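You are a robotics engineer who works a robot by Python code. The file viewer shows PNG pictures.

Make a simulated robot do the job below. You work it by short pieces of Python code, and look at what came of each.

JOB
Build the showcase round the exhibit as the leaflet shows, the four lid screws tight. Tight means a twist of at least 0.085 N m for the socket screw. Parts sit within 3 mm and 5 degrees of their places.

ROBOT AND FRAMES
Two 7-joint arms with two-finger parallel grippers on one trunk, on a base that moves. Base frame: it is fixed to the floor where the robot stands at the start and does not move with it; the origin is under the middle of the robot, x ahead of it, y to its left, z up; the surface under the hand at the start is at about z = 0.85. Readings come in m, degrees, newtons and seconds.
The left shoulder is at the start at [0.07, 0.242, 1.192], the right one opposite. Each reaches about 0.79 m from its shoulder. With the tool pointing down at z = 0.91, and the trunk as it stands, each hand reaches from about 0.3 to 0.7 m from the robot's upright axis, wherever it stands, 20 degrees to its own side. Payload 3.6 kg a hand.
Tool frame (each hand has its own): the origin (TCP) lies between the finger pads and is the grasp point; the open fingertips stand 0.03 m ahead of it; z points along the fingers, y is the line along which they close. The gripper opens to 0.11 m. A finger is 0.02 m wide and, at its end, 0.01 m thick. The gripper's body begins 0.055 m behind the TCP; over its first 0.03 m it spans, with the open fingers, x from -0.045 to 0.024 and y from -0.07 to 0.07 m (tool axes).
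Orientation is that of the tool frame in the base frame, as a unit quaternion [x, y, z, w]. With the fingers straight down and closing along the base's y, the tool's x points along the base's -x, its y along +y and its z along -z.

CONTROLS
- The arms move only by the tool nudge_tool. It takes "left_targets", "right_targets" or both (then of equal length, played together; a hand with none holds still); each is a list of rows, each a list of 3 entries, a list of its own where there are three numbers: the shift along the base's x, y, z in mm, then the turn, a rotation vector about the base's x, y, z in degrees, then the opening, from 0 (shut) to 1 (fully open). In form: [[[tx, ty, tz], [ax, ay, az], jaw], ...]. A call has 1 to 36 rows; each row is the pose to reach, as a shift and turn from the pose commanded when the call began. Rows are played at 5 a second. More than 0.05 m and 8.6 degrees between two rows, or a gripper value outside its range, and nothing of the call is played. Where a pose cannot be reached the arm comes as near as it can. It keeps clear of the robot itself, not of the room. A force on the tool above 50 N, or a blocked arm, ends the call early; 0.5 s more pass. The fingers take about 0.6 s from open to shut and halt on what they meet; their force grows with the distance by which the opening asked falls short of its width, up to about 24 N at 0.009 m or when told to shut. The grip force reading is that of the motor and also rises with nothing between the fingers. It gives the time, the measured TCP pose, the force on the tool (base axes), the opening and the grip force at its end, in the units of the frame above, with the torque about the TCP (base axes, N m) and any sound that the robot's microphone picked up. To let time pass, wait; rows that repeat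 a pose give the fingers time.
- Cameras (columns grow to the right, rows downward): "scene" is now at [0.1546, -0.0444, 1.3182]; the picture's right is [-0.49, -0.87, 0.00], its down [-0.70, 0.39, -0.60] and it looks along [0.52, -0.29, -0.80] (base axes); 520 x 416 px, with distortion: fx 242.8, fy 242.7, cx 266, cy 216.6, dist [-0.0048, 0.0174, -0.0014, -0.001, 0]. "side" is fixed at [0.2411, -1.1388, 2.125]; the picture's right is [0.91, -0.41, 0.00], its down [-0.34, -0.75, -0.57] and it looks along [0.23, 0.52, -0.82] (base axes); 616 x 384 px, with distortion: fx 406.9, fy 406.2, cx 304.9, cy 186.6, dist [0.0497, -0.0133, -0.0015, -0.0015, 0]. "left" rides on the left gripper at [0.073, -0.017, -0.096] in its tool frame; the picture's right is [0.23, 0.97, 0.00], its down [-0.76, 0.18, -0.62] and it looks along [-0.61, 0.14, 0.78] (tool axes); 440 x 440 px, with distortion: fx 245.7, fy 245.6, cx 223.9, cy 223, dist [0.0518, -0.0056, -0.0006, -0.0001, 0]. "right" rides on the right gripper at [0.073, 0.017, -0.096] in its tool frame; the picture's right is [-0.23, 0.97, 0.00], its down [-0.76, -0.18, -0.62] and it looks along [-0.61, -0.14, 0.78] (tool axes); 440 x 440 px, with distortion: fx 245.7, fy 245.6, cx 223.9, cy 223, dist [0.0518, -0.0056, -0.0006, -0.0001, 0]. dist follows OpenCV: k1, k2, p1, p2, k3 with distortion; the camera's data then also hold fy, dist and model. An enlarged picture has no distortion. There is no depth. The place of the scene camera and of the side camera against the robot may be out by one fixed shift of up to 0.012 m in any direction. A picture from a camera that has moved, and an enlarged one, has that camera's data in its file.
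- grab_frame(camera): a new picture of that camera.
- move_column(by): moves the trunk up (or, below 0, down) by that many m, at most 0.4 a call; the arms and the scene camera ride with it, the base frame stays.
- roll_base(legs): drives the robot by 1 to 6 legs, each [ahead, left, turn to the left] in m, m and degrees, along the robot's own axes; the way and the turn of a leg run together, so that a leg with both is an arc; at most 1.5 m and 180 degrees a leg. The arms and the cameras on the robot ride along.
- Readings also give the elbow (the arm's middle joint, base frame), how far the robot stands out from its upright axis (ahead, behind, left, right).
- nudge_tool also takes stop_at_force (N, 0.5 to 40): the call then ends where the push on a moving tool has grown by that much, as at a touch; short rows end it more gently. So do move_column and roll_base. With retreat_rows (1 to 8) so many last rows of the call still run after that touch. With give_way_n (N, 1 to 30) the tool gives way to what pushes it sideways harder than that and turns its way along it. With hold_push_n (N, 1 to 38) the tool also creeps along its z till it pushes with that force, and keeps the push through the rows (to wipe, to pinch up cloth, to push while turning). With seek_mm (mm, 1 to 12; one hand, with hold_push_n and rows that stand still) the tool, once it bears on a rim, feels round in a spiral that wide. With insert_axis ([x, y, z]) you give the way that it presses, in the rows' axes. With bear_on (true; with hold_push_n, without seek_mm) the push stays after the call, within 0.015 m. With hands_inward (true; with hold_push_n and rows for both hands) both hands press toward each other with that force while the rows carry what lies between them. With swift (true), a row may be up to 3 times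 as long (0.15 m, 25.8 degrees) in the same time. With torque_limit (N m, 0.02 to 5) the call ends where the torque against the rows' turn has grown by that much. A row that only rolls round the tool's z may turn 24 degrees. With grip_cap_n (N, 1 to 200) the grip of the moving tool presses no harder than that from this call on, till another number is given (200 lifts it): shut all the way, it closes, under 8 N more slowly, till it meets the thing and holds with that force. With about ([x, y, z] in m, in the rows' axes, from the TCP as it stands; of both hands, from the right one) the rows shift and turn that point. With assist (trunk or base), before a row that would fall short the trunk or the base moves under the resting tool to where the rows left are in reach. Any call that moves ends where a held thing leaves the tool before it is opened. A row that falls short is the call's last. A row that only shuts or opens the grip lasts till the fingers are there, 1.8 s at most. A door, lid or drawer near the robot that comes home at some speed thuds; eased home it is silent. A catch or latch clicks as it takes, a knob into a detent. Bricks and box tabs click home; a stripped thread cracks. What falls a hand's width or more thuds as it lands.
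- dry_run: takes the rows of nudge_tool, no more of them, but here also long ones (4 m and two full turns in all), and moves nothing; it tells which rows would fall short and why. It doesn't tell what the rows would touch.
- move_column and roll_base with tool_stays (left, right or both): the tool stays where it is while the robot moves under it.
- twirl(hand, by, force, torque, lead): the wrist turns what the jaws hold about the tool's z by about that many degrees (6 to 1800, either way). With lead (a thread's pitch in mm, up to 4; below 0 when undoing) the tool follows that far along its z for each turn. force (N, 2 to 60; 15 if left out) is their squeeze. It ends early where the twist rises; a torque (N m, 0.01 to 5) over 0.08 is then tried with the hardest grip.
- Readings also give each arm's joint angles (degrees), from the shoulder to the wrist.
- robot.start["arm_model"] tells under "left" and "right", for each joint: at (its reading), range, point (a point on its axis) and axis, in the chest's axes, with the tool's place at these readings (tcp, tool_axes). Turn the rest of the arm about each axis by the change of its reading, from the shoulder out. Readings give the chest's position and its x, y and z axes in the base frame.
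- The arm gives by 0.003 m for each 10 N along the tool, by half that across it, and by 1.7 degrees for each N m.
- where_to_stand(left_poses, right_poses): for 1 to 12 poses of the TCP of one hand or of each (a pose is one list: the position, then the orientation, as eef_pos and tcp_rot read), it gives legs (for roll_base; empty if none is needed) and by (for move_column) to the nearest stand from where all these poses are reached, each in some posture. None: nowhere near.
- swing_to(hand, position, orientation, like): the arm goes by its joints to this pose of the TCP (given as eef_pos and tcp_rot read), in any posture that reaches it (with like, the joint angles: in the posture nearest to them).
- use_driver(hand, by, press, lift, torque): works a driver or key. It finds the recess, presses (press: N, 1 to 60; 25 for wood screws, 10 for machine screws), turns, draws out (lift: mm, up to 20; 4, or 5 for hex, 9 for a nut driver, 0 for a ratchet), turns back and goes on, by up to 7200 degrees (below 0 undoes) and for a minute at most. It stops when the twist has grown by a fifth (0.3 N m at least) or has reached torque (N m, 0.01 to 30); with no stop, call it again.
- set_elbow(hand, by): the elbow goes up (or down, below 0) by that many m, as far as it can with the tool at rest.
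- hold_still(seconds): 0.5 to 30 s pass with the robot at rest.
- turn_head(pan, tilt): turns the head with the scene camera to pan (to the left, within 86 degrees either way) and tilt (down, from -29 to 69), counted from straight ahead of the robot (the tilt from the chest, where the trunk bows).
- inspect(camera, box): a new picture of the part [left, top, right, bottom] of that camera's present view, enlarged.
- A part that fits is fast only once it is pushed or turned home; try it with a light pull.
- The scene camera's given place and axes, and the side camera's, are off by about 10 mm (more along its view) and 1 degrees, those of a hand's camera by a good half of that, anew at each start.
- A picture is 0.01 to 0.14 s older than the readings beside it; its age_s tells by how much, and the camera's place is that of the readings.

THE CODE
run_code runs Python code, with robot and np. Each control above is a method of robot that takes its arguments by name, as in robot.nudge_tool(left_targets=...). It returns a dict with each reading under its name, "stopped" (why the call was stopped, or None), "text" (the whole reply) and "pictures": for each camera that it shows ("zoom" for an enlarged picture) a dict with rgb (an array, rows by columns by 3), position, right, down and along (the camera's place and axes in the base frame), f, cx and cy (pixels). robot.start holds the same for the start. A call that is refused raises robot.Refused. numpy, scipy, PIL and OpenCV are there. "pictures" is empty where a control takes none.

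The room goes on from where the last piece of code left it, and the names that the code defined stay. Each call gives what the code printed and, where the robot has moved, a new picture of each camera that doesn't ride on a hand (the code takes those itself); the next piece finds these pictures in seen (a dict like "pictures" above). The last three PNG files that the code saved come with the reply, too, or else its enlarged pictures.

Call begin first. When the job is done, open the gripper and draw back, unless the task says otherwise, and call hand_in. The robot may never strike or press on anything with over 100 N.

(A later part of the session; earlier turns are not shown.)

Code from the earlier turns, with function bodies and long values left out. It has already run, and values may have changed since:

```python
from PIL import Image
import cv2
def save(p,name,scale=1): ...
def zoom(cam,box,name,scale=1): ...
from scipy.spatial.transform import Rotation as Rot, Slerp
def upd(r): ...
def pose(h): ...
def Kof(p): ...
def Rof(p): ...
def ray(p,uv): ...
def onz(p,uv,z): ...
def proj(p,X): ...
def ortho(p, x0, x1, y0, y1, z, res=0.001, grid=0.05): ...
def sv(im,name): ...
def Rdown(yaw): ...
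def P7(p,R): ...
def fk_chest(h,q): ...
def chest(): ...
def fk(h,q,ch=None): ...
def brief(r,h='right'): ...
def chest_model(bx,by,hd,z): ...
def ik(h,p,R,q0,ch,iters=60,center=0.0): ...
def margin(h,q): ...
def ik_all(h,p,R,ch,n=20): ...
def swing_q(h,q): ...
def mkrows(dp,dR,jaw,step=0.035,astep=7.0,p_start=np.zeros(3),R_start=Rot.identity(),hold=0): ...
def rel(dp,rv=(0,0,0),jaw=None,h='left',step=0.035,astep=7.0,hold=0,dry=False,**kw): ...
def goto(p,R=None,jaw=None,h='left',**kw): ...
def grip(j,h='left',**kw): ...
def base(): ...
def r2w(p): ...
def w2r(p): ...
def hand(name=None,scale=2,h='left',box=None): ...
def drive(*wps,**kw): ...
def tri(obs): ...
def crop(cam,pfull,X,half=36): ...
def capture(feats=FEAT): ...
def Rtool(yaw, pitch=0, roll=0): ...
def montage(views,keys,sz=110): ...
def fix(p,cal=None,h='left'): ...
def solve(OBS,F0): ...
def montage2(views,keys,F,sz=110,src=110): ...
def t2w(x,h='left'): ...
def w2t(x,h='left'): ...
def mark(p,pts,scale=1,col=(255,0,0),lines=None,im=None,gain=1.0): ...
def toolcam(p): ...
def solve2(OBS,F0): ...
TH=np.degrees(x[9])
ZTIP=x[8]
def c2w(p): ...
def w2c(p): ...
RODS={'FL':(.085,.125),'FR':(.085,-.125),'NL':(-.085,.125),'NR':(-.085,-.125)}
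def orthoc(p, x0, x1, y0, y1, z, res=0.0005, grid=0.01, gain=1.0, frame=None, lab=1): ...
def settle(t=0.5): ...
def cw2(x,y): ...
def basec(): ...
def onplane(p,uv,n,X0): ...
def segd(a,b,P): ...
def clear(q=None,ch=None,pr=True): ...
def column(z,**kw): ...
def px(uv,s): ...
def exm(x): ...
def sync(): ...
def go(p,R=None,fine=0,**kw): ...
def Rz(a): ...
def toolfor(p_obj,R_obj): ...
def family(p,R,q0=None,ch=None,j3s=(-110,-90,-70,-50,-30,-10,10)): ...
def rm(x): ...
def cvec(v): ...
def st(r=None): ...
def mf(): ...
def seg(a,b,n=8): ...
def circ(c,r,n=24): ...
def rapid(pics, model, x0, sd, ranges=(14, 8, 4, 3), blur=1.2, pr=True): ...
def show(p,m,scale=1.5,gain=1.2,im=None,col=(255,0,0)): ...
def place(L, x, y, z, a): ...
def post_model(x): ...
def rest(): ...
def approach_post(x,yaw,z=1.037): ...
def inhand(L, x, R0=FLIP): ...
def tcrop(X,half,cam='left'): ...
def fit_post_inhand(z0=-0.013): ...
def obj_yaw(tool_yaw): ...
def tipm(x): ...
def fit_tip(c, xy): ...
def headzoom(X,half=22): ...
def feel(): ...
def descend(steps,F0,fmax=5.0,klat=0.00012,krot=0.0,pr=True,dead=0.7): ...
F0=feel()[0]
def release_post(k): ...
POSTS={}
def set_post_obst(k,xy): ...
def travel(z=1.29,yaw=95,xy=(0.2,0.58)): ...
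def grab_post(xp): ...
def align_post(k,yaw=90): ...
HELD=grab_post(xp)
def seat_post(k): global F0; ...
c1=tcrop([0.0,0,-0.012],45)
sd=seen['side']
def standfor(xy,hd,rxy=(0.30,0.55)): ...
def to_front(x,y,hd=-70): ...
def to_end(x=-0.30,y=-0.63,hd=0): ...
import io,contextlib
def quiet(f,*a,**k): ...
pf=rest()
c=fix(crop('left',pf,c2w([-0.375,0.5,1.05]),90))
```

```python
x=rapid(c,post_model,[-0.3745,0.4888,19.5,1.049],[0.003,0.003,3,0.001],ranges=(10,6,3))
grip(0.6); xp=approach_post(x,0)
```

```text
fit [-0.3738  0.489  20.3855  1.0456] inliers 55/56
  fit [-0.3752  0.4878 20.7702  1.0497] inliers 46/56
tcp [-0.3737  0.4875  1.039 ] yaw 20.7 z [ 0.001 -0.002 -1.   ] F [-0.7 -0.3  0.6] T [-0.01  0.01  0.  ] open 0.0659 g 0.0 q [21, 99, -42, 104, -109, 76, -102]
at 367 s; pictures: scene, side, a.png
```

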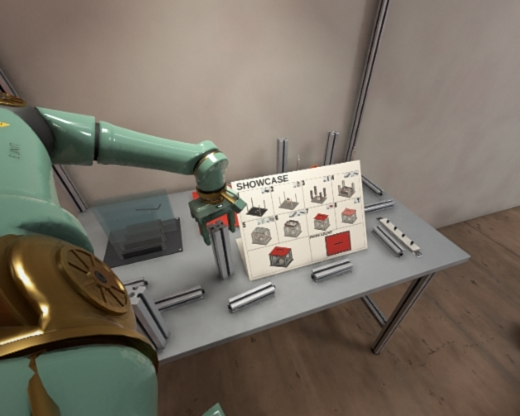

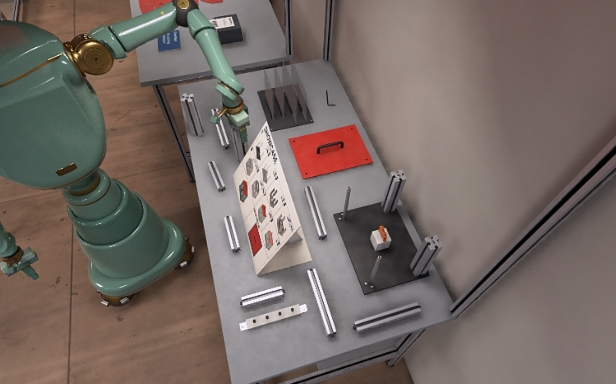

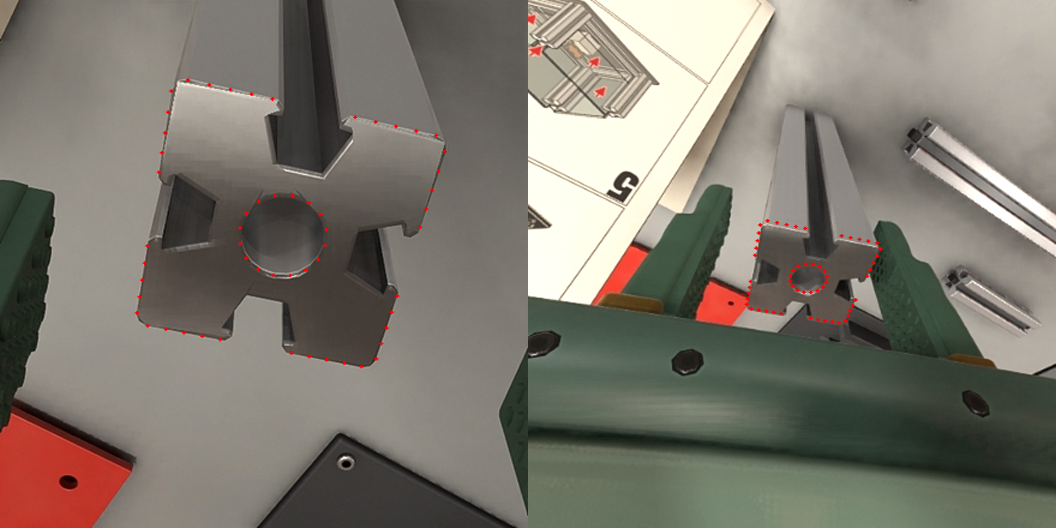

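```python
def grab_post(z=1.33):
    st(grip(0.0)); rel([0,0,0.02],step=0.005); sync(); st(rel([0,0,z-pose('left')[0][2]],step=0.03,hold=3)); print(mf()); rest()
    return fit_post_inhand()
HELD=grab_post(); print(HELD[0])
st(go(r2w([0.30,0.55,1.335]),Rtool(TH+90)))
quiet(drive,cw2(-0.85,0.25),cw2(-0.745,0.2)); print(basec())
st(go(c2w([-0.085,0.155,1.33]),Rtool(TH+90)))
tip,im=align_post('NL'); upd(robot.turn_head(pan=55,tilt=35))
sv(np.hstack([im[:500],mark(headzoom(c2w([*RODS['NL'],ZTIP+0.005]),22),[],1.2)[:500]]),'b.png')
```

```text
tcp [-0.376   0.4866  1.0384] yaw 20.7 z [ 0.001  0.002 -1.   ] F [-0.3 -0.   0.5] T [0.04 0.03 0.01] open 0.0398 g 24.8 q [21, 99, -42, 104, -109, 76, -102]
tcp [-0.3766  0.4861  1.3307] yaw 20.8 z [ 0.005 -0.003 -1.   ] F [ 1.4 -0.  -3.1] T [ 0.   -0.02  0.01] open 0.0398 g 24.1 q [17, 123, -10, 94, -95, 114, -129]
[-0.1328  0.0133 -2.31  ]
  fit [-0.0006 -0.0006 -0.0109 -0.0681 -0.2202  0.2572] inliers 85/100
[-0.0013 -0.0004  0.1891]
tcp [-0.3732  0.5024  1.3348] yaw 89.8 z [-0.004  0.    -1.   ] F [ 0.2  0.3 -4. ] T [-0.04  0.01  0.03] open 0.0398 g 24.2 q [21, 122, -11, 93, -100, 119, -64]
[ -0.7498   0.2136 -69.4069]
tcp [-0.0835  0.1562  1.328 ] yaw 89.9 z [ 0.001  0.003 -1.   ] F [-0.3 -0.2 -3.4] T [ 0.03 -0.02 -0.03] open 0.0398 g 23.9 q [23, 122, -18, 86, -100, 118, -74]
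tcp [-0.0849  0.1548  1.2632] yaw 90.4 z [ 0.    -0.007 -1.   ] F [ 0.2  0.5 -2.9] T [ 0.   -0.03  0.  ] open 0.0398 g 23.9 q [32, 115, -29, 93, -104, 111, -65]
   clearance ['upper:leaflet 0.226', 'fore:wall 0.205', 'wrist:wall 0.208']
  fit [-0.0869  0.1255] inliers 38/44
tcp [-0.0888  0.1237  1.2572] yaw 90.4 z [ 0.002 -0.008 -1.   ] F [-0.3  0.1 -2.5] T [-0.01  0.02  0.01] open 0.0398 g 23.9 q [24, 112, -20, 92, -106, 111, -61]
foot [-0.0881  0.1236  1.0681] tip [-0.0869  0.1255]
every row is in reach
at 386 s; pictures: scene, side, a.png, b.png
```

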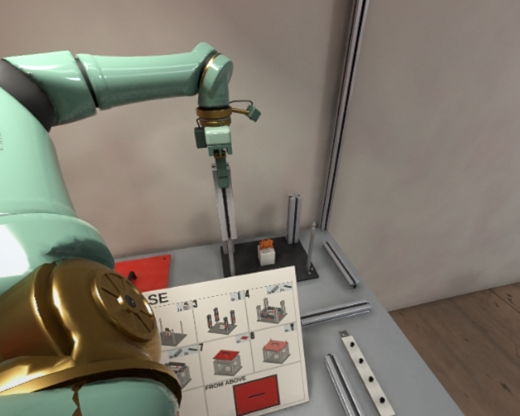

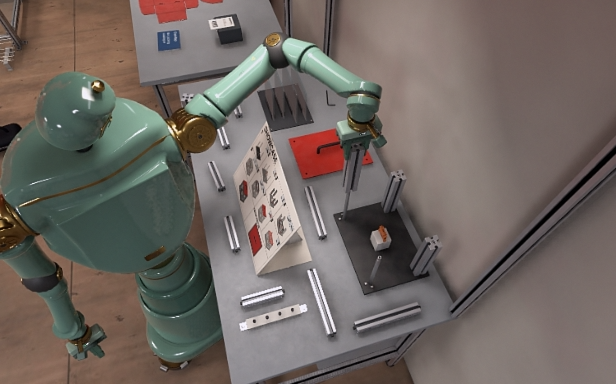

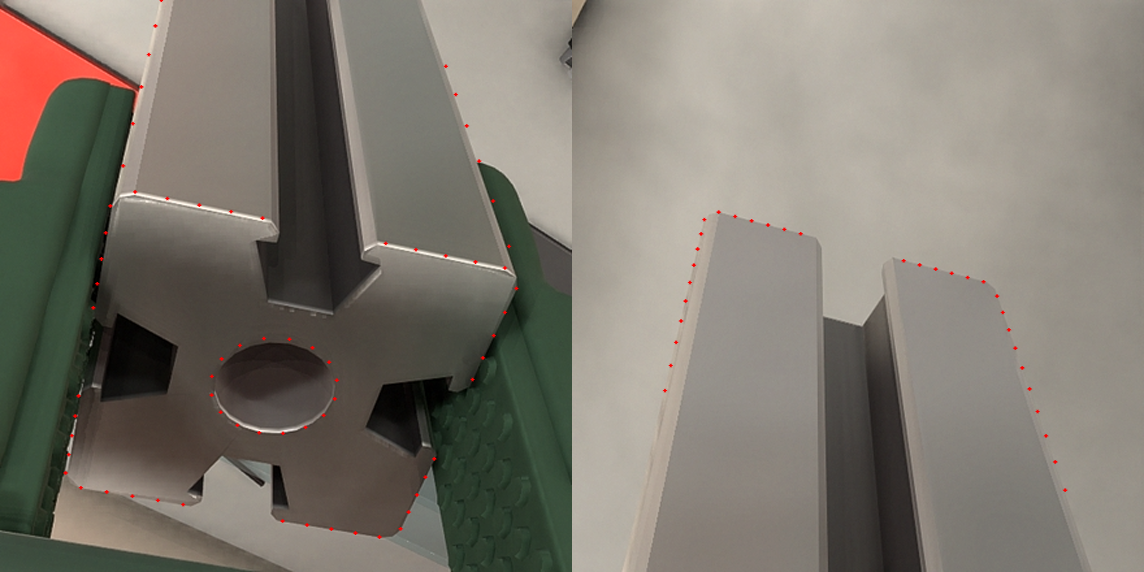

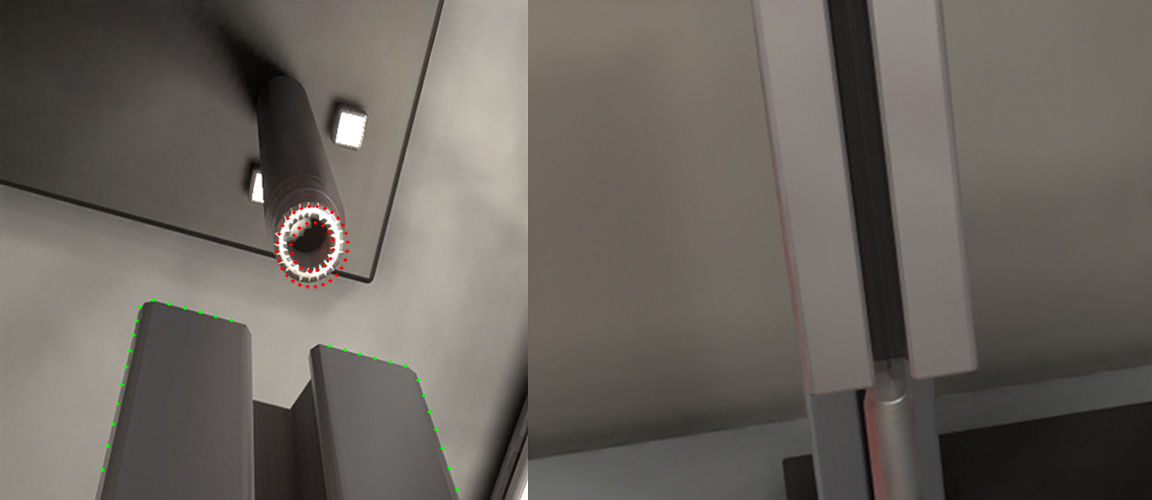

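```python
def seat_post(k):
    global F0
    rel([0,0,0.0005],hold=4); F0=feel()[0]
    if not descend([0.003]*8,F0,pr=False): print('blocked at the tip',w2c(t2w(HELD[0])),feel()); return False
    zf=w2c(t2w(HELD[0]))[2]; n=int(np.ceil((zf-0.872)/0.018))
    if not descend([(zf-0.872)/n]*n,F0,pr=False): print('blocked on the rod',w2c(t2w(HELD[0])),feel()); return False
    clear(); descend([0.002]*10,F0,fmax=4,pr=False); f=w2c(t2w(HELD[0])); print('landed',f,feel())
    return abs(f[2]-0.8605)<0.0025
rel(cvec([0.0005,0,0]))
if seat_post('NL'): POSTS['NL']=release_post('NL'); set_post_obst('NL',RODS['NL'])
```

```text
clearance ['upper:leaflet 0.183', 'fore:NL 0.143', 'wrist:NL 0.066']
landed [-0.086   0.1245  0.8606] (array([-0.4947, -0.0734,  4.96  ]), array([ 0.0943, -0.0283,  0.01  ]))
tcp [-0.0862  0.1223  1.0488] yaw 90.0 z [-0.003 -0.    -1.   ] F [-0.1  0.1 -0.4] T [-0.02 -0.02 -0.04] open 0.061 g 0.0 q [28, 98, -47, 95, -106, 79, -45]
tcp [-0.0861  0.1231  1.1191] yaw 90.0 z [-0.003 -0.    -1.   ] F [-0.2  0.2  0.3] T [ 0.   -0.02  0.02] open 0.061 g 0.1 q [32, 103, -42, 96, -106, 91, -50]
  fit [-0.0877  0.1257 -0.0163  1.0595] inliers 50/56
at 423 s; pictures: scene, side, a.png
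```

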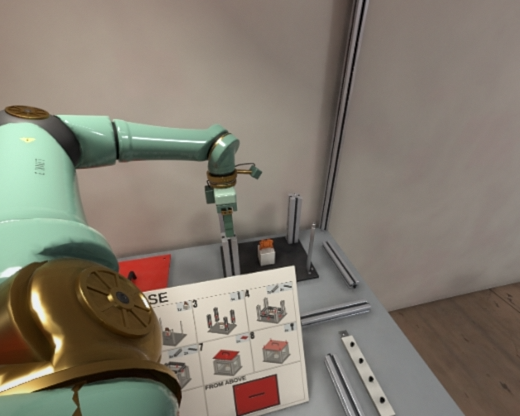

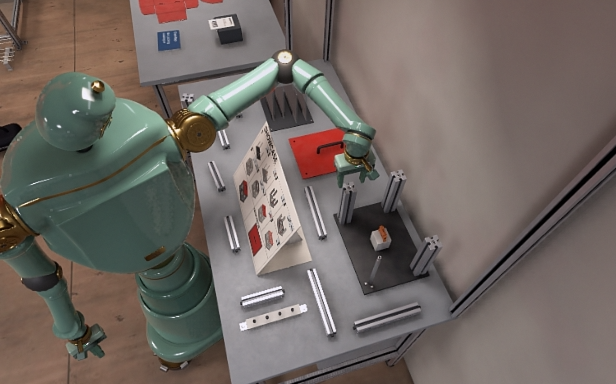

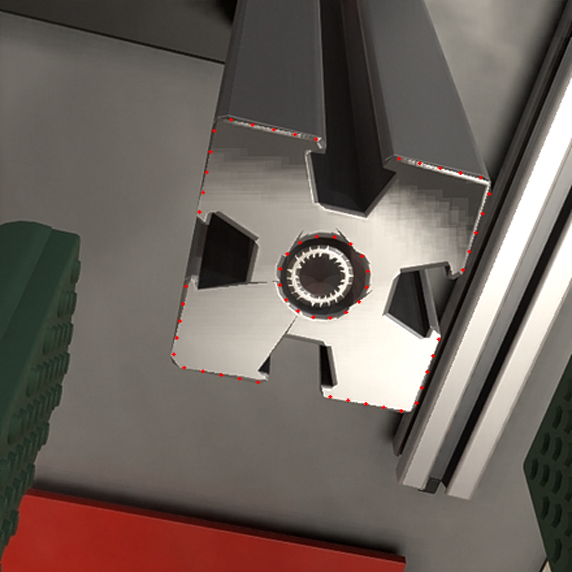

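```python
travel(1.25,95,(0.28,0.55)); quiet(drive,cw2(-1.0,0.3),cw2(*standfor((-0.53,0.685),-70))); print(basec())
st(go(c2w([-0.52,0.69,1.17]),Rtool(TH+15,0),jaw=0.7,hold=3))
pf=rest(); c=fix(crop('left',pf,c2w([-0.53,0.685,1.05]),70))
sv(orthoc(c,-0.58,-0.47,0.63,0.74,1.05,0.00025,0.01),'a.png')
```

```text
tcp [-0.1347  0.1434  1.2493] yaw 25.7 z [ 0.003 -0.003 -1.   ] F [0.4 0.2 0.6] T [ 0.01 -0.04 -0.01] open 0.061 g 0.0 q [35, 119, -32, 106, -98, 104, -118]
[ -1.1519   0.7822 -69.7069]
tcp [-0.5201  0.6907  1.1695] yaw 14.9 z [ 0.003 -0.003 -1.   ] F [ 0.2 -0.2 -0.2] T [-0.02  0.02  0.02] open 0.0771 g 0.1 q [32, 111, -38, 105, -102, 93, -121]
at 434 s; pictures: scene, side, a.png
```

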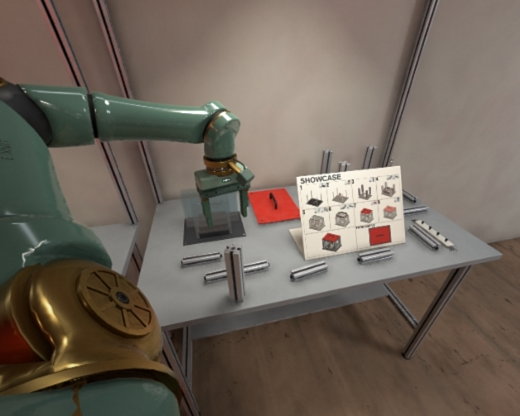

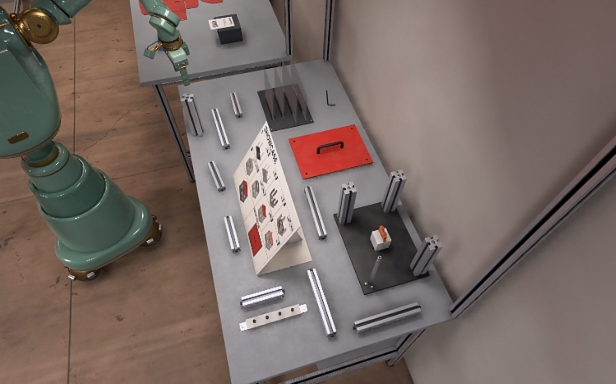

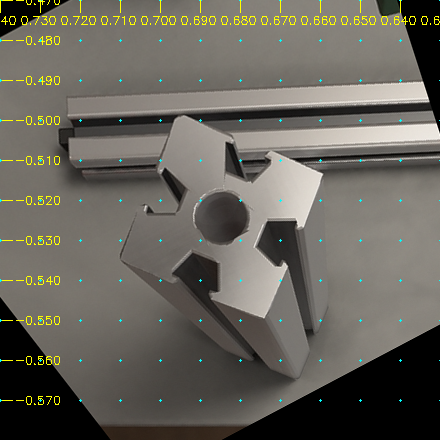

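```python
x=rapid(c,post_model,[-0.524,0.6846,67.6,1.049],[0.003,0.003,3,0.001],ranges=(10,6,3))
xp=approach_post(x,0)
```

```text
fit [-0.5238  0.685  67.7486  1.0485] inliers 54/56
  fit [-0.5252  0.6841 67.6769  1.0483] inliers 52/56
tcp [-0.5252  0.6841  1.0358] yaw 67.6 z [-0.002  0.002 -1.   ] F [ 0.5 -0.2  0. ] T [ 0.01 -0.01 -0.03] open 0.0771 g 0.2 q [32, 99, -53, 103, -109, 76, -58]
at 440 s; pictures: scene, side, a.png
```

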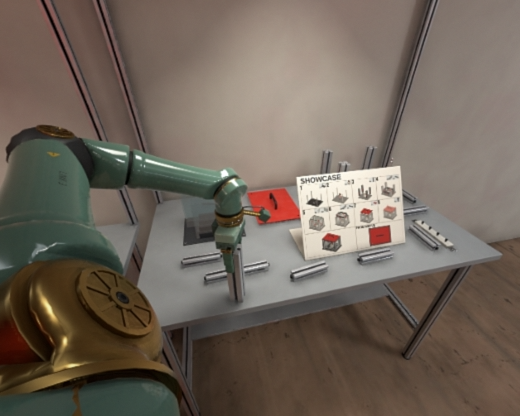

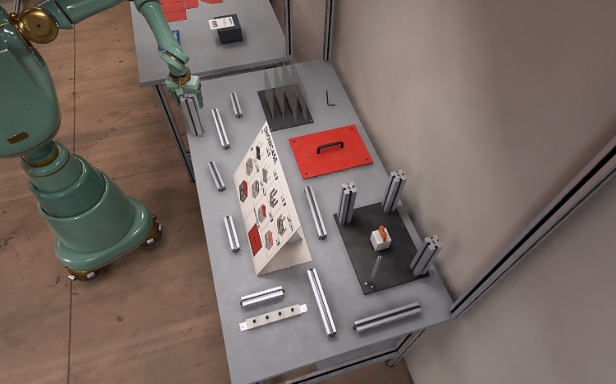

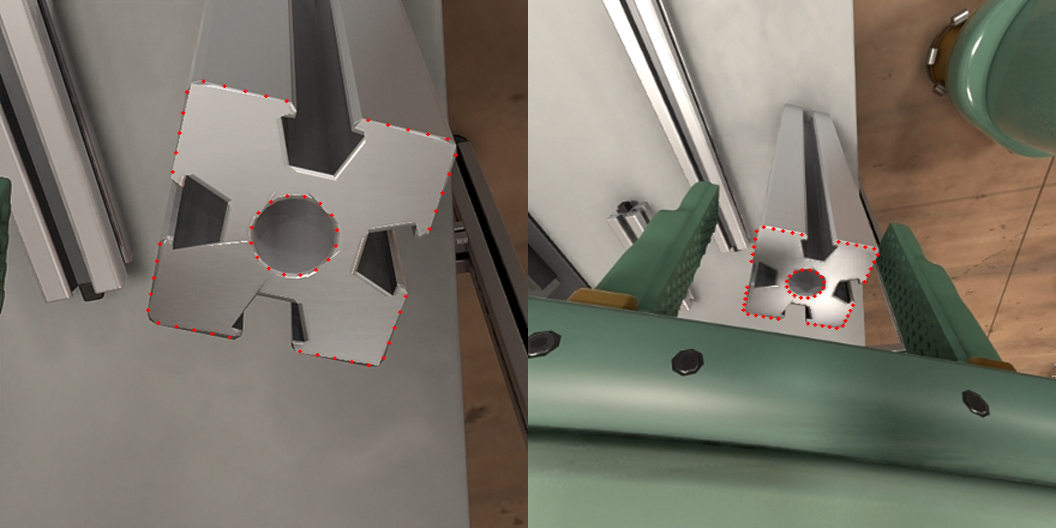

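```python
HELD=grab_post(); print(HELD[0]); im0=np.array(Image.open('a.png'))
st(go(r2w([0.30,0.55,1.335]),Rdown(base()[2]+92)))
quiet(to_end,-0.39,-0.68,0); print(basec())
st(go(c2w([-0.085,-0.095,1.32]),Rtool(TH+90)))
tip,im=align_post('NR'); upd(robot.turn_head(pan=50,tilt=40))
sv(np.hstack([im[:500],mark(headzoom(c2w([*RODS['NR'],ZTIP+0.005]),22),[],1.2)[:500]]),'b.png')
```

```text
tcp [-0.5245  0.6832  1.0372] yaw 67.6 z [ 0.  0. -1.] F [-0.5  0.3  0.2] T [0.04 0.02 0.  ] open 0.0402 g 23.9 q [32, 99, -53, 103, -109, 76, -58]
tcp [-0.5246  0.6824  1.3306] yaw 67.6 z [ 0.  0. -1.] F [ 0.3  0.4 -2.8] T [ 0.02  0.01 -0.01] open 0.0402 g 24.0 q [21, 120, -10, 93, -102, 120, -86]
[ 0.2495 -0.0588 -2.54  ]
  fit [ 0.0003 -0.0005 -0.0128 -0.0549 -0.1739 -0.0426] inliers 80/100
[-0.0003 -0.0003  0.1872]
tcp [-0.5313  0.689   1.3336] yaw 22.1 z [ 0.    -0.003 -1.   ] F [-0.4  0.2 -3.4] T [-0.02 -0.   -0.01] open 0.0402 g 23.8 q [23, 122, -12, 95, -99, 119, -131]
[-0.3836 -0.6776 -0.0069]
tcp [-0.0853 -0.0939  1.3221] yaw 89.8 z [ 0.001 -0.003 -1.   ] F [-0.2  0.4 -3.3] T [-0.03  0.02  0.01] open 0.0402 g 24.2 q [20, 121, -15, 88, -100, 117, -138]
tcp [-0.0855 -0.0953  1.2578] yaw 89.9 z [ 0.    -0.005 -1.   ] F [-0.   0.1 -2.5] T [-0.01 -0.    0.02] open 0.0402 g 24.0 q [27, 115, -24, 95, -102, 109, -131]
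   clearance ['upper:leaflet 0.318', 'fore:wall 0.207', 'wrist:wall 0.210']
  fit [-0.0848 -0.126 ] inliers 43/44
tcp [-0.0862 -0.127   1.2549] yaw 90.4 z [ 0.002 -0.003 -1.   ] F [ 0.3  0.3 -3.1] T [-0.01 -0.01  0.01] open 0.0402 g 23.9 q [30, 114, -24, 102, -103, 109, -124]
foot [-0.0856 -0.1272  1.0677] tip [-0.0848 -0.126 ]
every row is in reach
at 475 s; pictures: scene, side, a.png, b.png
```

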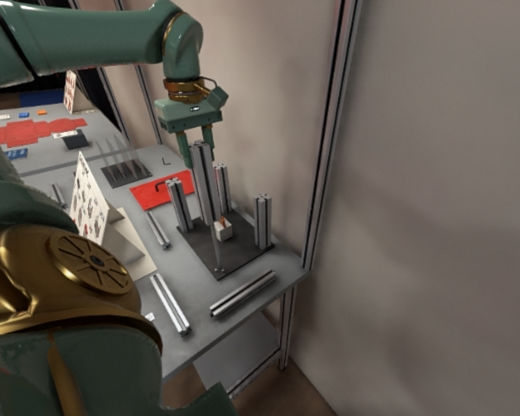

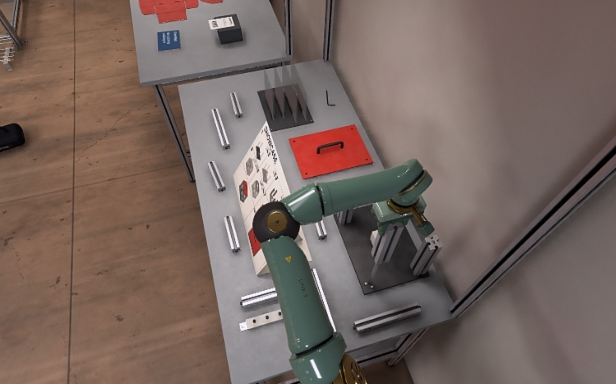

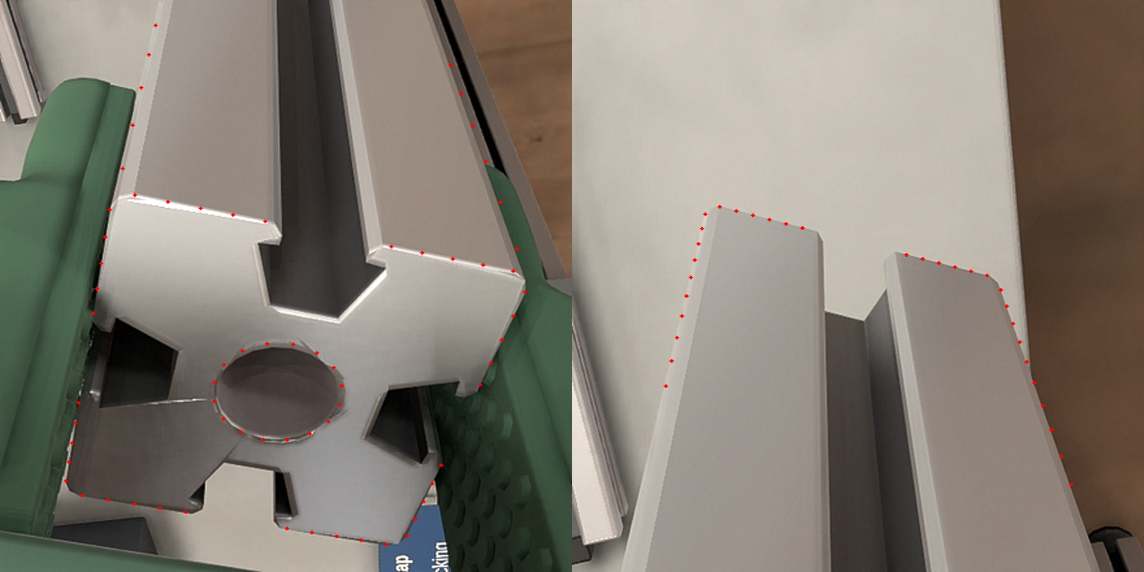

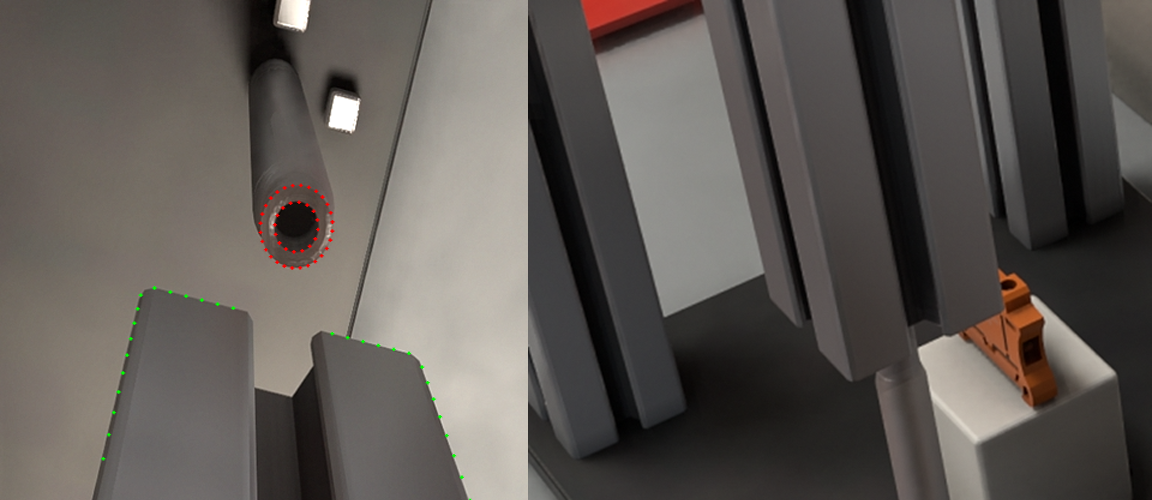

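```python
rel(cvec([0,0.0003,0]),[0,0,-0.2])
if seat_post('NR'): POSTS['NR']=release_post('NR'); set_post_obst('NR',RODS['NR'])
```

```text
clearance ['upper:leaflet 0.238', 'fore:NR 0.139', 'wrist:NR 0.062']
landed [-0.0845 -0.1242  0.8613] (array([-0.0288, -0.3263,  3.02  ]), array([ 0.0259,  0.0336, -0.01  ]))
tcp [-0.0844 -0.1255  1.0479] yaw 89.9 z [ 0.    -0.003 -1.   ] F [0.4 0.6 0.4] T [-0.04  0.   -0.01] open 0.0608 g 0.1 q [30, 101, -52, 105, -107, 76, -105]
tcp [-0.0854 -0.1259  1.116 ] yaw 89.9 z [-0.001 -0.002 -1.   ] F [-0.2  0.8  0.4] T [ 0.02 -0.03  0.03] open 0.0608 g 0.1 q [32, 107, -44, 106, -104, 86, -110]
  fit [-0.0855 -0.1247 -0.0888  1.0585] inliers 54/56
at 510 s; pictures: scene, side, a.png
```

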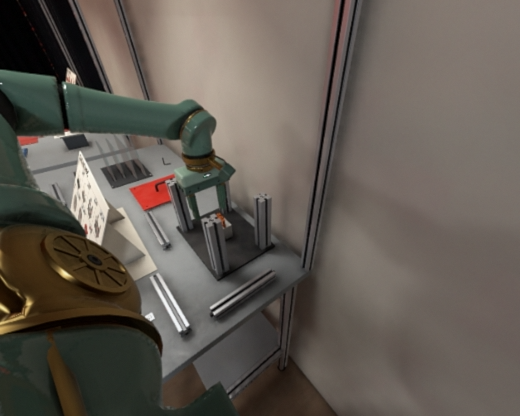

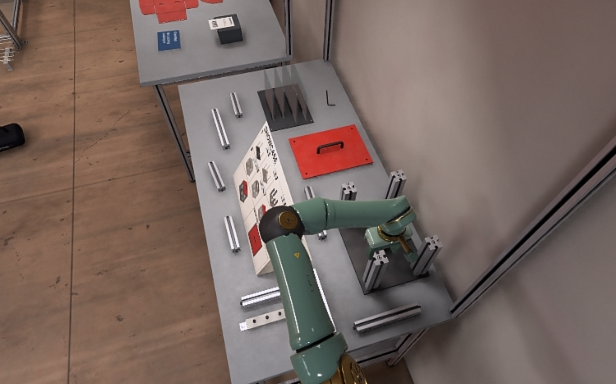

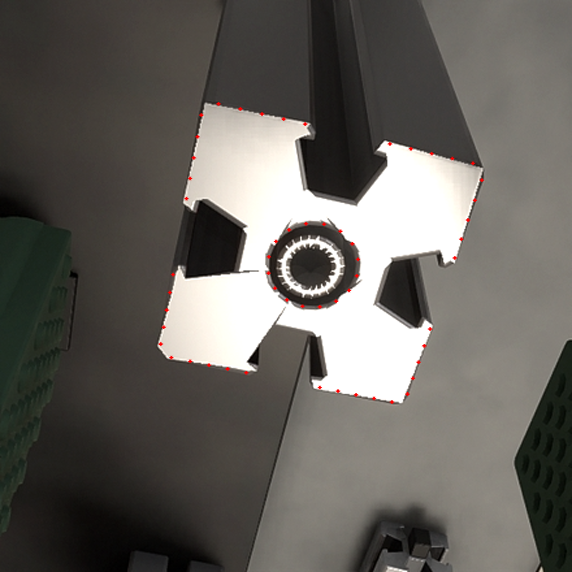

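```python
st(go(c2w([-0.085,-0.125,1.17])))
st(go(c2w([-0.20,-0.15,1.17]),Rtool(TH+90,20))); drive(cw2(-0.50,-0.68))
st(go(c2w([-0.24,-0.14,1.05]),Rtool(TH+90,20),jaw=0.6,hold=3)); clear()
pf=rest(); save(pf,'a.png',1.3)
cA=fix(crop('left',pf,c2w([-0.256,-0.035,0.875]),36)); cB=fix(crop('left',pf,c2w([-0.256,-0.243,0.875]),36))
sv(np.hstack([orthoc(cA,-0.28,-0.235,-0.06,-0.015,0.88,0.0001,0.005,1.2),orthoc(cB,-0.28,-0.235,-0.265,-0.22,0.88,0.0001,0.005,1.2)]),'b.png')
```

```text
tcp [-0.0867 -0.1269  1.1695] yaw 89.9 z [ 0.    -0.002 -1.   ] F [ 0.2  0.  -0.3] T [ 0.01 -0.01  0.  ] open 0.0608 g 0.0 q [32, 111, -37, 106, -102, 93, -115]
tcp [-0.199  -0.1488  1.1703] yaw 90.1 z [ 0.001 -0.339 -0.941] F [ 0.1  0.4 -0.4] T [0.01 0.   0.01] open 0.0608 g 0.1 q [50, 127, -66, 113, -77, 89, -135]
base [0.1517, -1.2847, -6.9] out [0.25, 0.324, 0.647, 0.402] tcp [0.4097, -0.7848, 1.1723] None []
tcp [-0.242  -0.1401  1.0485] yaw 90.1 z [ 0.001 -0.347 -0.938] F [-1.  -0.   0.5] T [-0.01  0.01  0.02] open 0.0657 g 0.1 q [44, 105, -70, 99, -81, 76, -128]
   clearance ['upper:leaflet 0.294', 'fore:leaflet 0.108', 'wrist:leaflet 0.081']
at 516 s; pictures: scene, side, a.png, b.png
```

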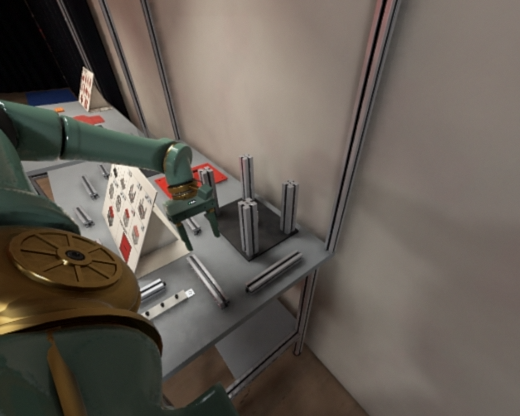

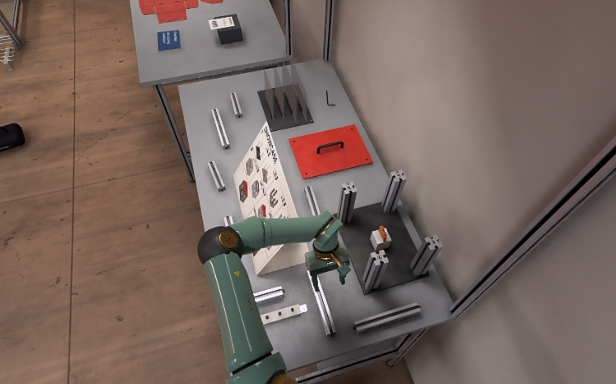

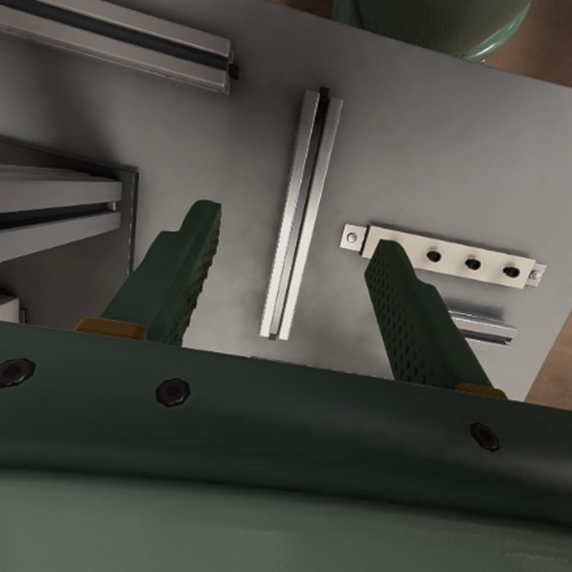

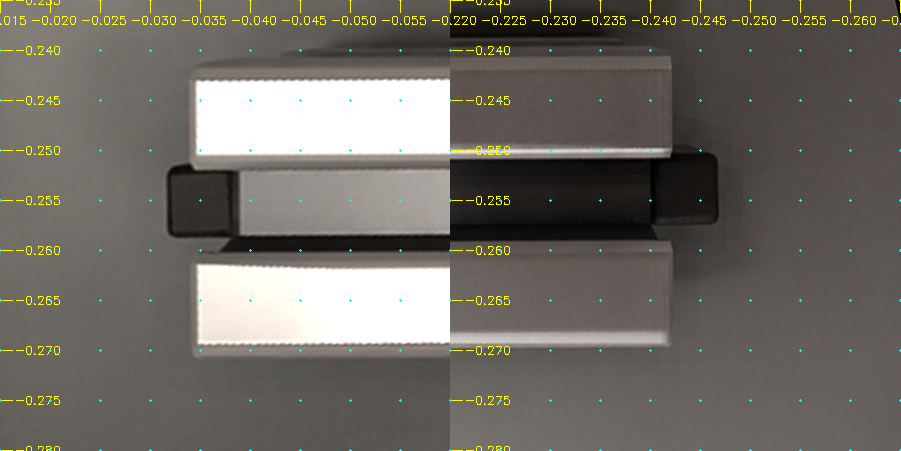

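```python
def RAIL(L,s0=-1,s1=1,ends=(1,-1)):
    a=s0*L/2+0.004; b=s1*L/2-0.004; n=max(4,int((b-a)/0.012))
    m=[seg([a,y,z],[b,y,z],n) for y,z in ((.0146,-.0004),(-.0146,-.0004),(.0044,-.0003),(-.0044,-.0003))]
    for e in ends:
        m+=[seg([e*L/2,s*.006,-.0002],[e*L/2,s*.0135,-.0002],7) for s in (1,-1)]
    return np.concatenate(m)
LL=0.208; LS=0.128
def fit_rail(pics,x0,L,sd=(0.004,0.004,2,0.0008),ranges=(14,8,4,3),z=0.88):
    M=RAIL(L); return rapid(pics,lambda x:place(M,x[0],x[1],x[3],x[2]),[x0[0],x0[1],x0[2],z],sd,ranges=ranges)
def rail_pics(x,L,half=45,z=0.88):
    pf=robot.grab_frame(camera='left')['pictures']['left']; out=[]
    for s in (0.4,-0.4):
        c=crop('left',pf,place(np.array([[s*L,0,0]]),x[0],x[1],z,x[2])[0],half)
        if c is not None: out.append(fix(c))
    return out
pics=rail_pics([-0.2555,-0.138,-90],LL,55)
xr=fit_rail(pics,[-0.2555,-0.138,-89.8],LL)
sv(np.hstack([show(c,place(RAIL(LL),xr[0],xr[1],xr[3],xr[2]),1.1) for c in pics]),'b.png')
def rail_grasp(xr,L,pitch,near,z=0.888):
    # xr[2] is the case direction of the rail's end on the camera side
    yaw=xr[2]+180; p=place(np.array([[L/2-near,0,0]]),xr[0],xr[1],z,xr[2])[0]
    return p,Rtool(TH+yaw,pitch)
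p,R=rail_grasp(xr,LL,18,0.085); st(goto(p+[0,0,0.06],R,hold=2)); clear(); pf=rest()
pics=rail_pics(xr,LL,70); xr=fit_rail(pics[:1],xr,LL,sd=(0.002,0.002,0.3,0.0008))
p,R=rail_grasp(xr,LL,18,0.085); st(goto(p,R,step=0.015,hold=2,stop_at_force=6)); clear(); pf=rest()
sv(show(fix(pf),place(RAIL(LL),xr[0],xr[1],xr[3],xr[2]),1.4),'a.png')
```

```text
fit [ -0.2548  -0.1382 -90.1169   0.8795] inliers 68/184
tcp [-0.2549 -0.1575  0.9465] yaw 90.0 z [-0.003 -0.308 -0.951] F [ 0.3 -0.3 -0.5] T [-0.01 -0.    0.01] open 0.0657 g 0.1 q [39, 97, -80, 97, -81, 57, -121]
   clearance ['upper:leaflet 0.249', 'fore:leaflet 0.061', 'wrist:leaflet 0.064']
  fit [ -0.2534  -0.1387 -90.2757   0.8802] inliers 30/92
tcp [-0.2537 -0.1596  0.8883] yaw 90.0 z [-0.003 -0.308 -0.951] F [ 0.2 -0.2  0.3] T [-0.03 -0.   -0.02] open 0.0657 g 0.1 q [36, 89, -82, 90, -78, 50, -122]
   clearance ['upper:leaflet 0.210', 'fore:leaflet 0.057', 'wrist:leaflet 0.068']
at 521 s; pictures: scene, side, b.png, a.png
```

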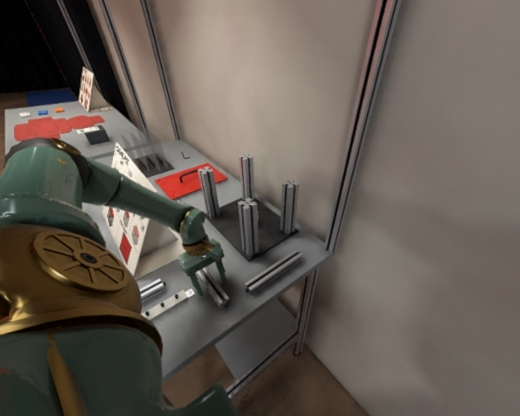

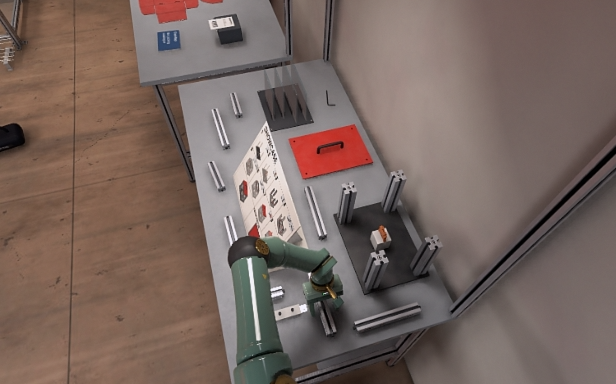

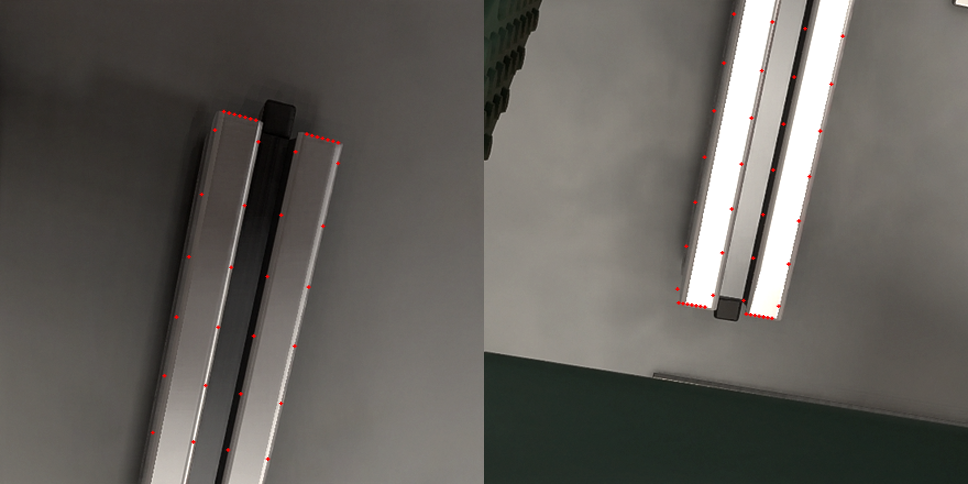

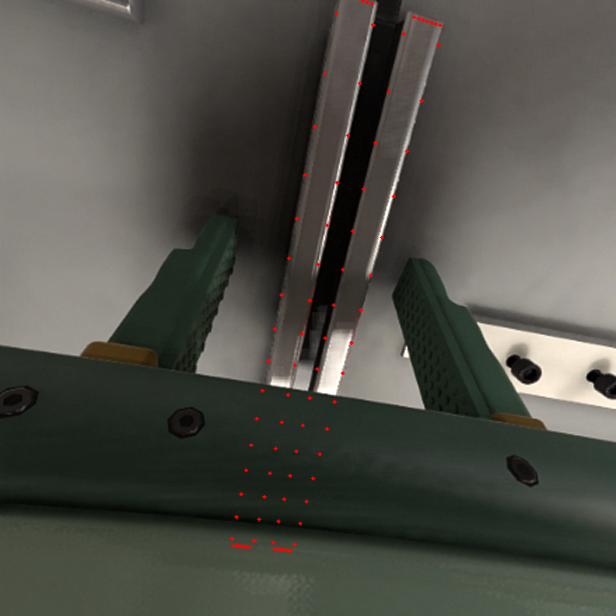

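```python
rel(cvec([0,-0.004,0]),hold=2); st(grip(0.0)); rest()
p0,R0=pose('left'); RH0=(w2t(place(np.array([[0,0,0.]]),xr[0],xr[1],0.88,xr[2])[0]), R0.inv()*Rz(TH+xr[2])); print(RH0[0],RH0[1].as_euler('xyz',degrees=True))
rel([0,0,0.02],step=0.005); st(rel([0,0,0.22],step=0.03,hold=3)); print(mf()); rest()
def fit_rail_inhand(L,H0,ends=(1,),sd=(0.003,0.001,0.0008,0.3,0.5,0.3),name='a.png'):
    t0,R0=H0; e=t0+R0.apply([L/2,0,0]); Rn=R0
    M=RAIL(L,s0=1-2*0.105/L if L>0.15 else -0.7,ends=ends)
    def model(x):
        R=Rot.from_rotvec(np.radians(x[3:6]))*Rn; piv=np.array([0,0,0.015])
        return (Rot.from_rotvec(np.radians(x[3:6])).apply(Rn.apply(M.reshape(-1,3))+t0-piv)+piv+Rn.apply(x[:3])).reshape(M.shape)
    c1=tcrop(e-R0.apply([0.015,0,0]),60); c2=tcrop([0.0,0,0.0],70)
    x=rapid([c1,c2],model,np.zeros(6),sd,ranges=(16,10,5,3))
    sv(np.hstack([show(c1,model(x),1.2,1.4),show(c2,model(x),1.2,1.4)]),name)
    dR=Rot.from_rotvec(np.radians(x[3:6])); piv=np.array([0,0,0.015])
    return (dR.apply(t0-piv)+piv+Rn.apply(x[:3]),dR*Rn)
RH0=(RH0[0]*[1,0,1],RH0[1])
HELD=fit_rail_inhand(LL,RH0); print(HELD[0],HELD[1].as_euler('xyz',degrees=True))
```

```text
tcp [-0.2551 -0.1649  0.888 ] yaw 90.0 z [-0.003 -0.308 -0.951] F [-0.3  0.7  0.1] T [-0.03 -0.02 -0.03] open 0.0296 g 23.9 q [36, 89, -82, 90, -78, 50, -121]
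[-0.0273 -0.0005  0.0007] [179.9271 -17.8968   0.3347]
tcp [-0.2542 -0.164   1.1277] yaw 89.9 z [-0.004 -0.31  -0.951] F [-0.3  0.3 -1.4] T [-0.05 -0.02  0.03] open 0.0296 g 24.7 q [47, 114, -62, 110, -84, 85, -123]
[-0.1282 -0.2584 -1.5   ]
  fit [ 0.0018  0.0006 -0.0011  0.0354  0.0031 -0.4477] inliers 28/92
[-0.026  -0.0004  0.0024] [179.9643 -17.8937  -0.1243]
at 527 s; pictures: scene, side, a.png
```

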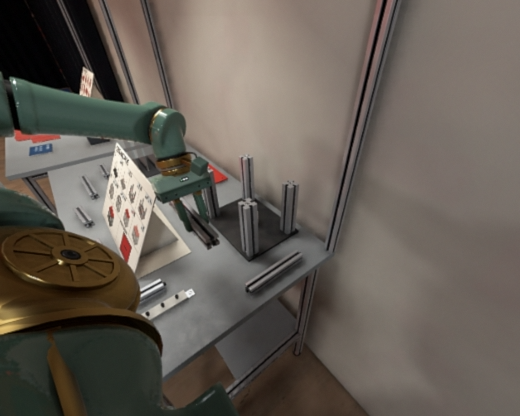

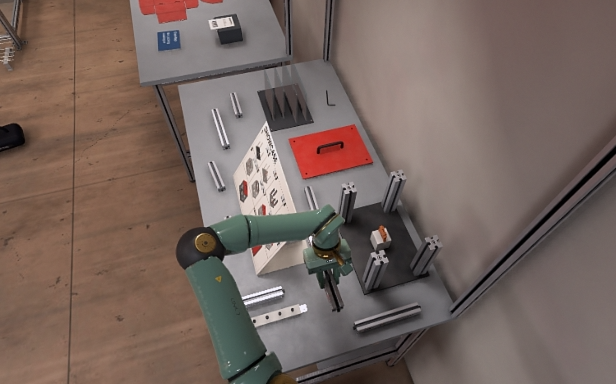

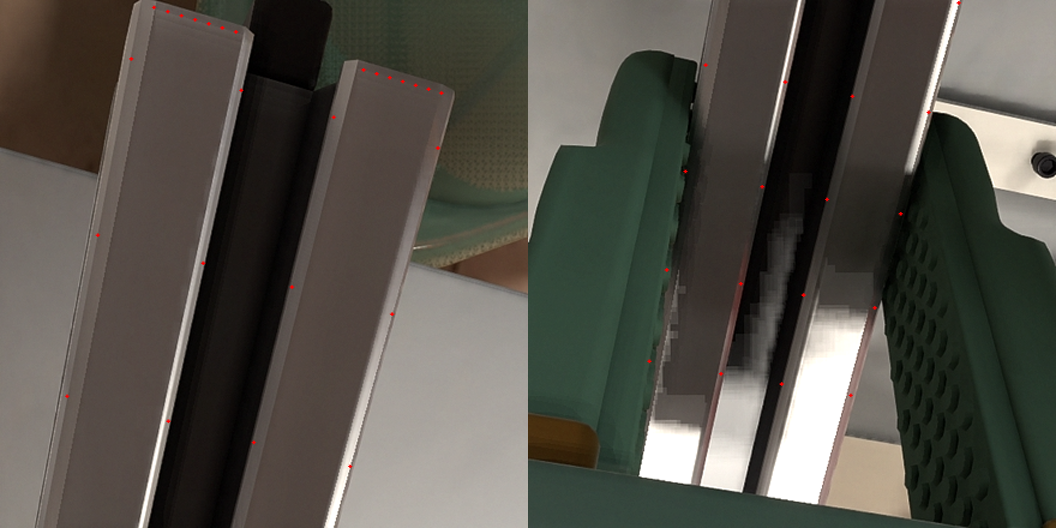

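```python
def reframe(p,t,R):
    q=dict(p); q['position']=R.inv().apply(np.array(p['position'])-t)
    for k in('right','down','along'): q[k]=R.inv().apply(np.array(p[k],float))
    return q
def ortho2(p,x0,x1,y0,y1,z,res=0.0001,grid=0.005,gain=1.3):
    q=dict(p); q['rgb']=np.clip(255*(np.asarray(p['rgb'])/255.*gain)**0.8,0,255)
    im=ortho(q,x0,x1,y0,y1,z,res,0)
    H,W=im.shape[:2]; ov=im.copy()
    for gx in np.arange(np.ceil(x0/grid),np.floor(x1/grid)+1)*grid:
        r_=int(round((x1-gx)/res)); cv2.line(ov,(0,r_),(W,r_),(0,255,255),1); cv2.putText(im,'%.0f'%(gx*1000),(2,r_-2),0,0.4,(255,255,0),1); cv2.putText(ov,'%.0f'%(gx*1000),(2,r_-2),0,0.4,(255,255,0),1)
    for gy in np.arange(np.ceil(y0/grid),np.floor(y1/grid)+1)*grid:
        c_=int(round((y1-gy)/res)); cv2.line(ov,(c_,0),(c_,H),(0,255,255),1); cv2.putText(im,'%.0f'%(gy*1000),(c_+2,12),0,0.4,(255,255,0),1); cv2.putText(ov,'%.0f'%(gy*1000),(c_+2,12),0,0.4,(255,255,0),1)
    return cv2.addWeighted(im,0.78,ov,0.22,0)
HELD=(RH0[0]+[0,-0.0004,0],Rot.from_euler('xyz',[180,-17.95,0],degrees=True))
def held_views(L):
    e=HELD[0]+HELD[1].apply([L/2-0.012,0,0]); c1=reframe(tcrop(e,62),*HELD); g=HELD[1].inv().apply(-HELD[0])[0]
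    c2=reframe(tcrop(HELD[0]+HELD[1].apply([g,0,0]),62),*HELD)
    return np.hstack([ortho2(c1,L/2-0.03,L/2+0.01,-0.022,0.022,0),ortho2(c2,g-0.02,g+0.02,-0.022,0.022,0)[:400]])
sv(held_views(LL),'a.png')
```

```text
at 527 s; pictures: a.png
```

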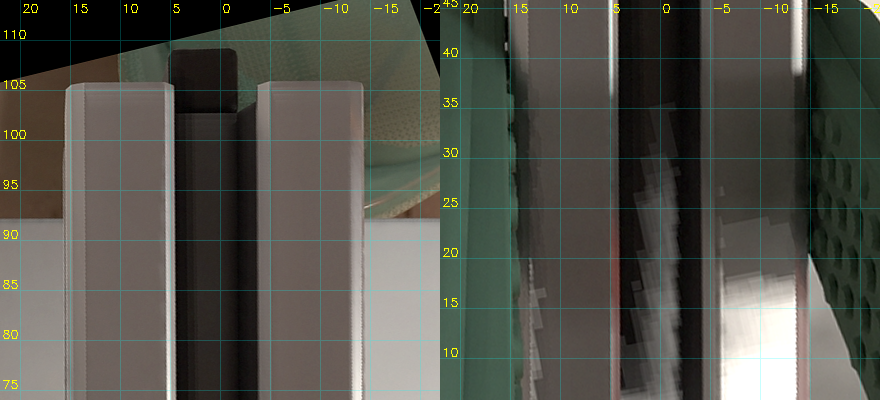

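```python
def adj(dx,dy,dyaw,dz=0):
    global HELD
    HELD=(HELD[0]+HELD[1].apply([dx,dy,dz]),HELD[1]*Rz(dyaw))
adj(0.0018,0.00005,0.22)
def objpose():
    p,R=pose('left'); e=(Rz(-TH)*R*HELD[1]).as_euler('xyz',degrees=True); return w2c(t2w(HELD[0])),e
rel([0,0,0.02]); quiet(drive,cw2(-0.37,-0.61)); print(basec())
p,R=toolfor(c2w([-0.085,0,1.06+0.03+0.02]),Rz(TH-90)); st(go(p,R,hold=2)); clear()
p,R=toolfor(c2w([-0.085,0,1.06+0.03+0.006]),Rz(TH-90)); rest(); st(goto(p,R,hold=2)); pf=rest(); print(objpose())
p2,R=toolfor(c2w([-0.085,0,0.89]),Rz(TH-90)); print(goto(p2,R,dry=True)['text'])
e=HELD[0]+HELD[1].apply([LL/2-0.005,0,-0.02]); c1=tcrop(e,55); sv(mark(c1,[],1.4,gain=1.5),'a.png')
save(headzoom(c2w([-0.085,0.105,1.07]),20),'b.png',1.2); save(headzoom(c2w([-0.085,-0.105,1.07]),20),'c.png',1.2)
```

```text
[-0.3653 -0.6116  0.2931]
tcp [-0.0855 -0.0256  1.1201] yaw 90.0 z [-0.001 -0.308 -0.951] F [-0.2 -0.3 -1.4] T [-0.06  0.   -0.03] open 0.0296 g 23.7 q [40, 105, -54, 89, -88, 95, -136]
   clearance ['upper:leaflet 0.224', 'fore:leaflet 0.200', 'wrist:NL 0.145']
tcp [-0.085  -0.0237  1.1054] yaw 89.5 z [-0.003 -0.309 -0.951] F [-0.5 -0.9 -1.4] T [-0.06  0.02  0.02] open 0.0296 g 24.0 q [40, 104, -56, 88, -88, 93, -137]
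(array([-0.0853,  0.0015,  1.0956]), array([ -0.0791,  -0.0926, -90.2216]))
every row is in reach
at 533 s; pictures: scene, side, a.png, b.png, c.png
```

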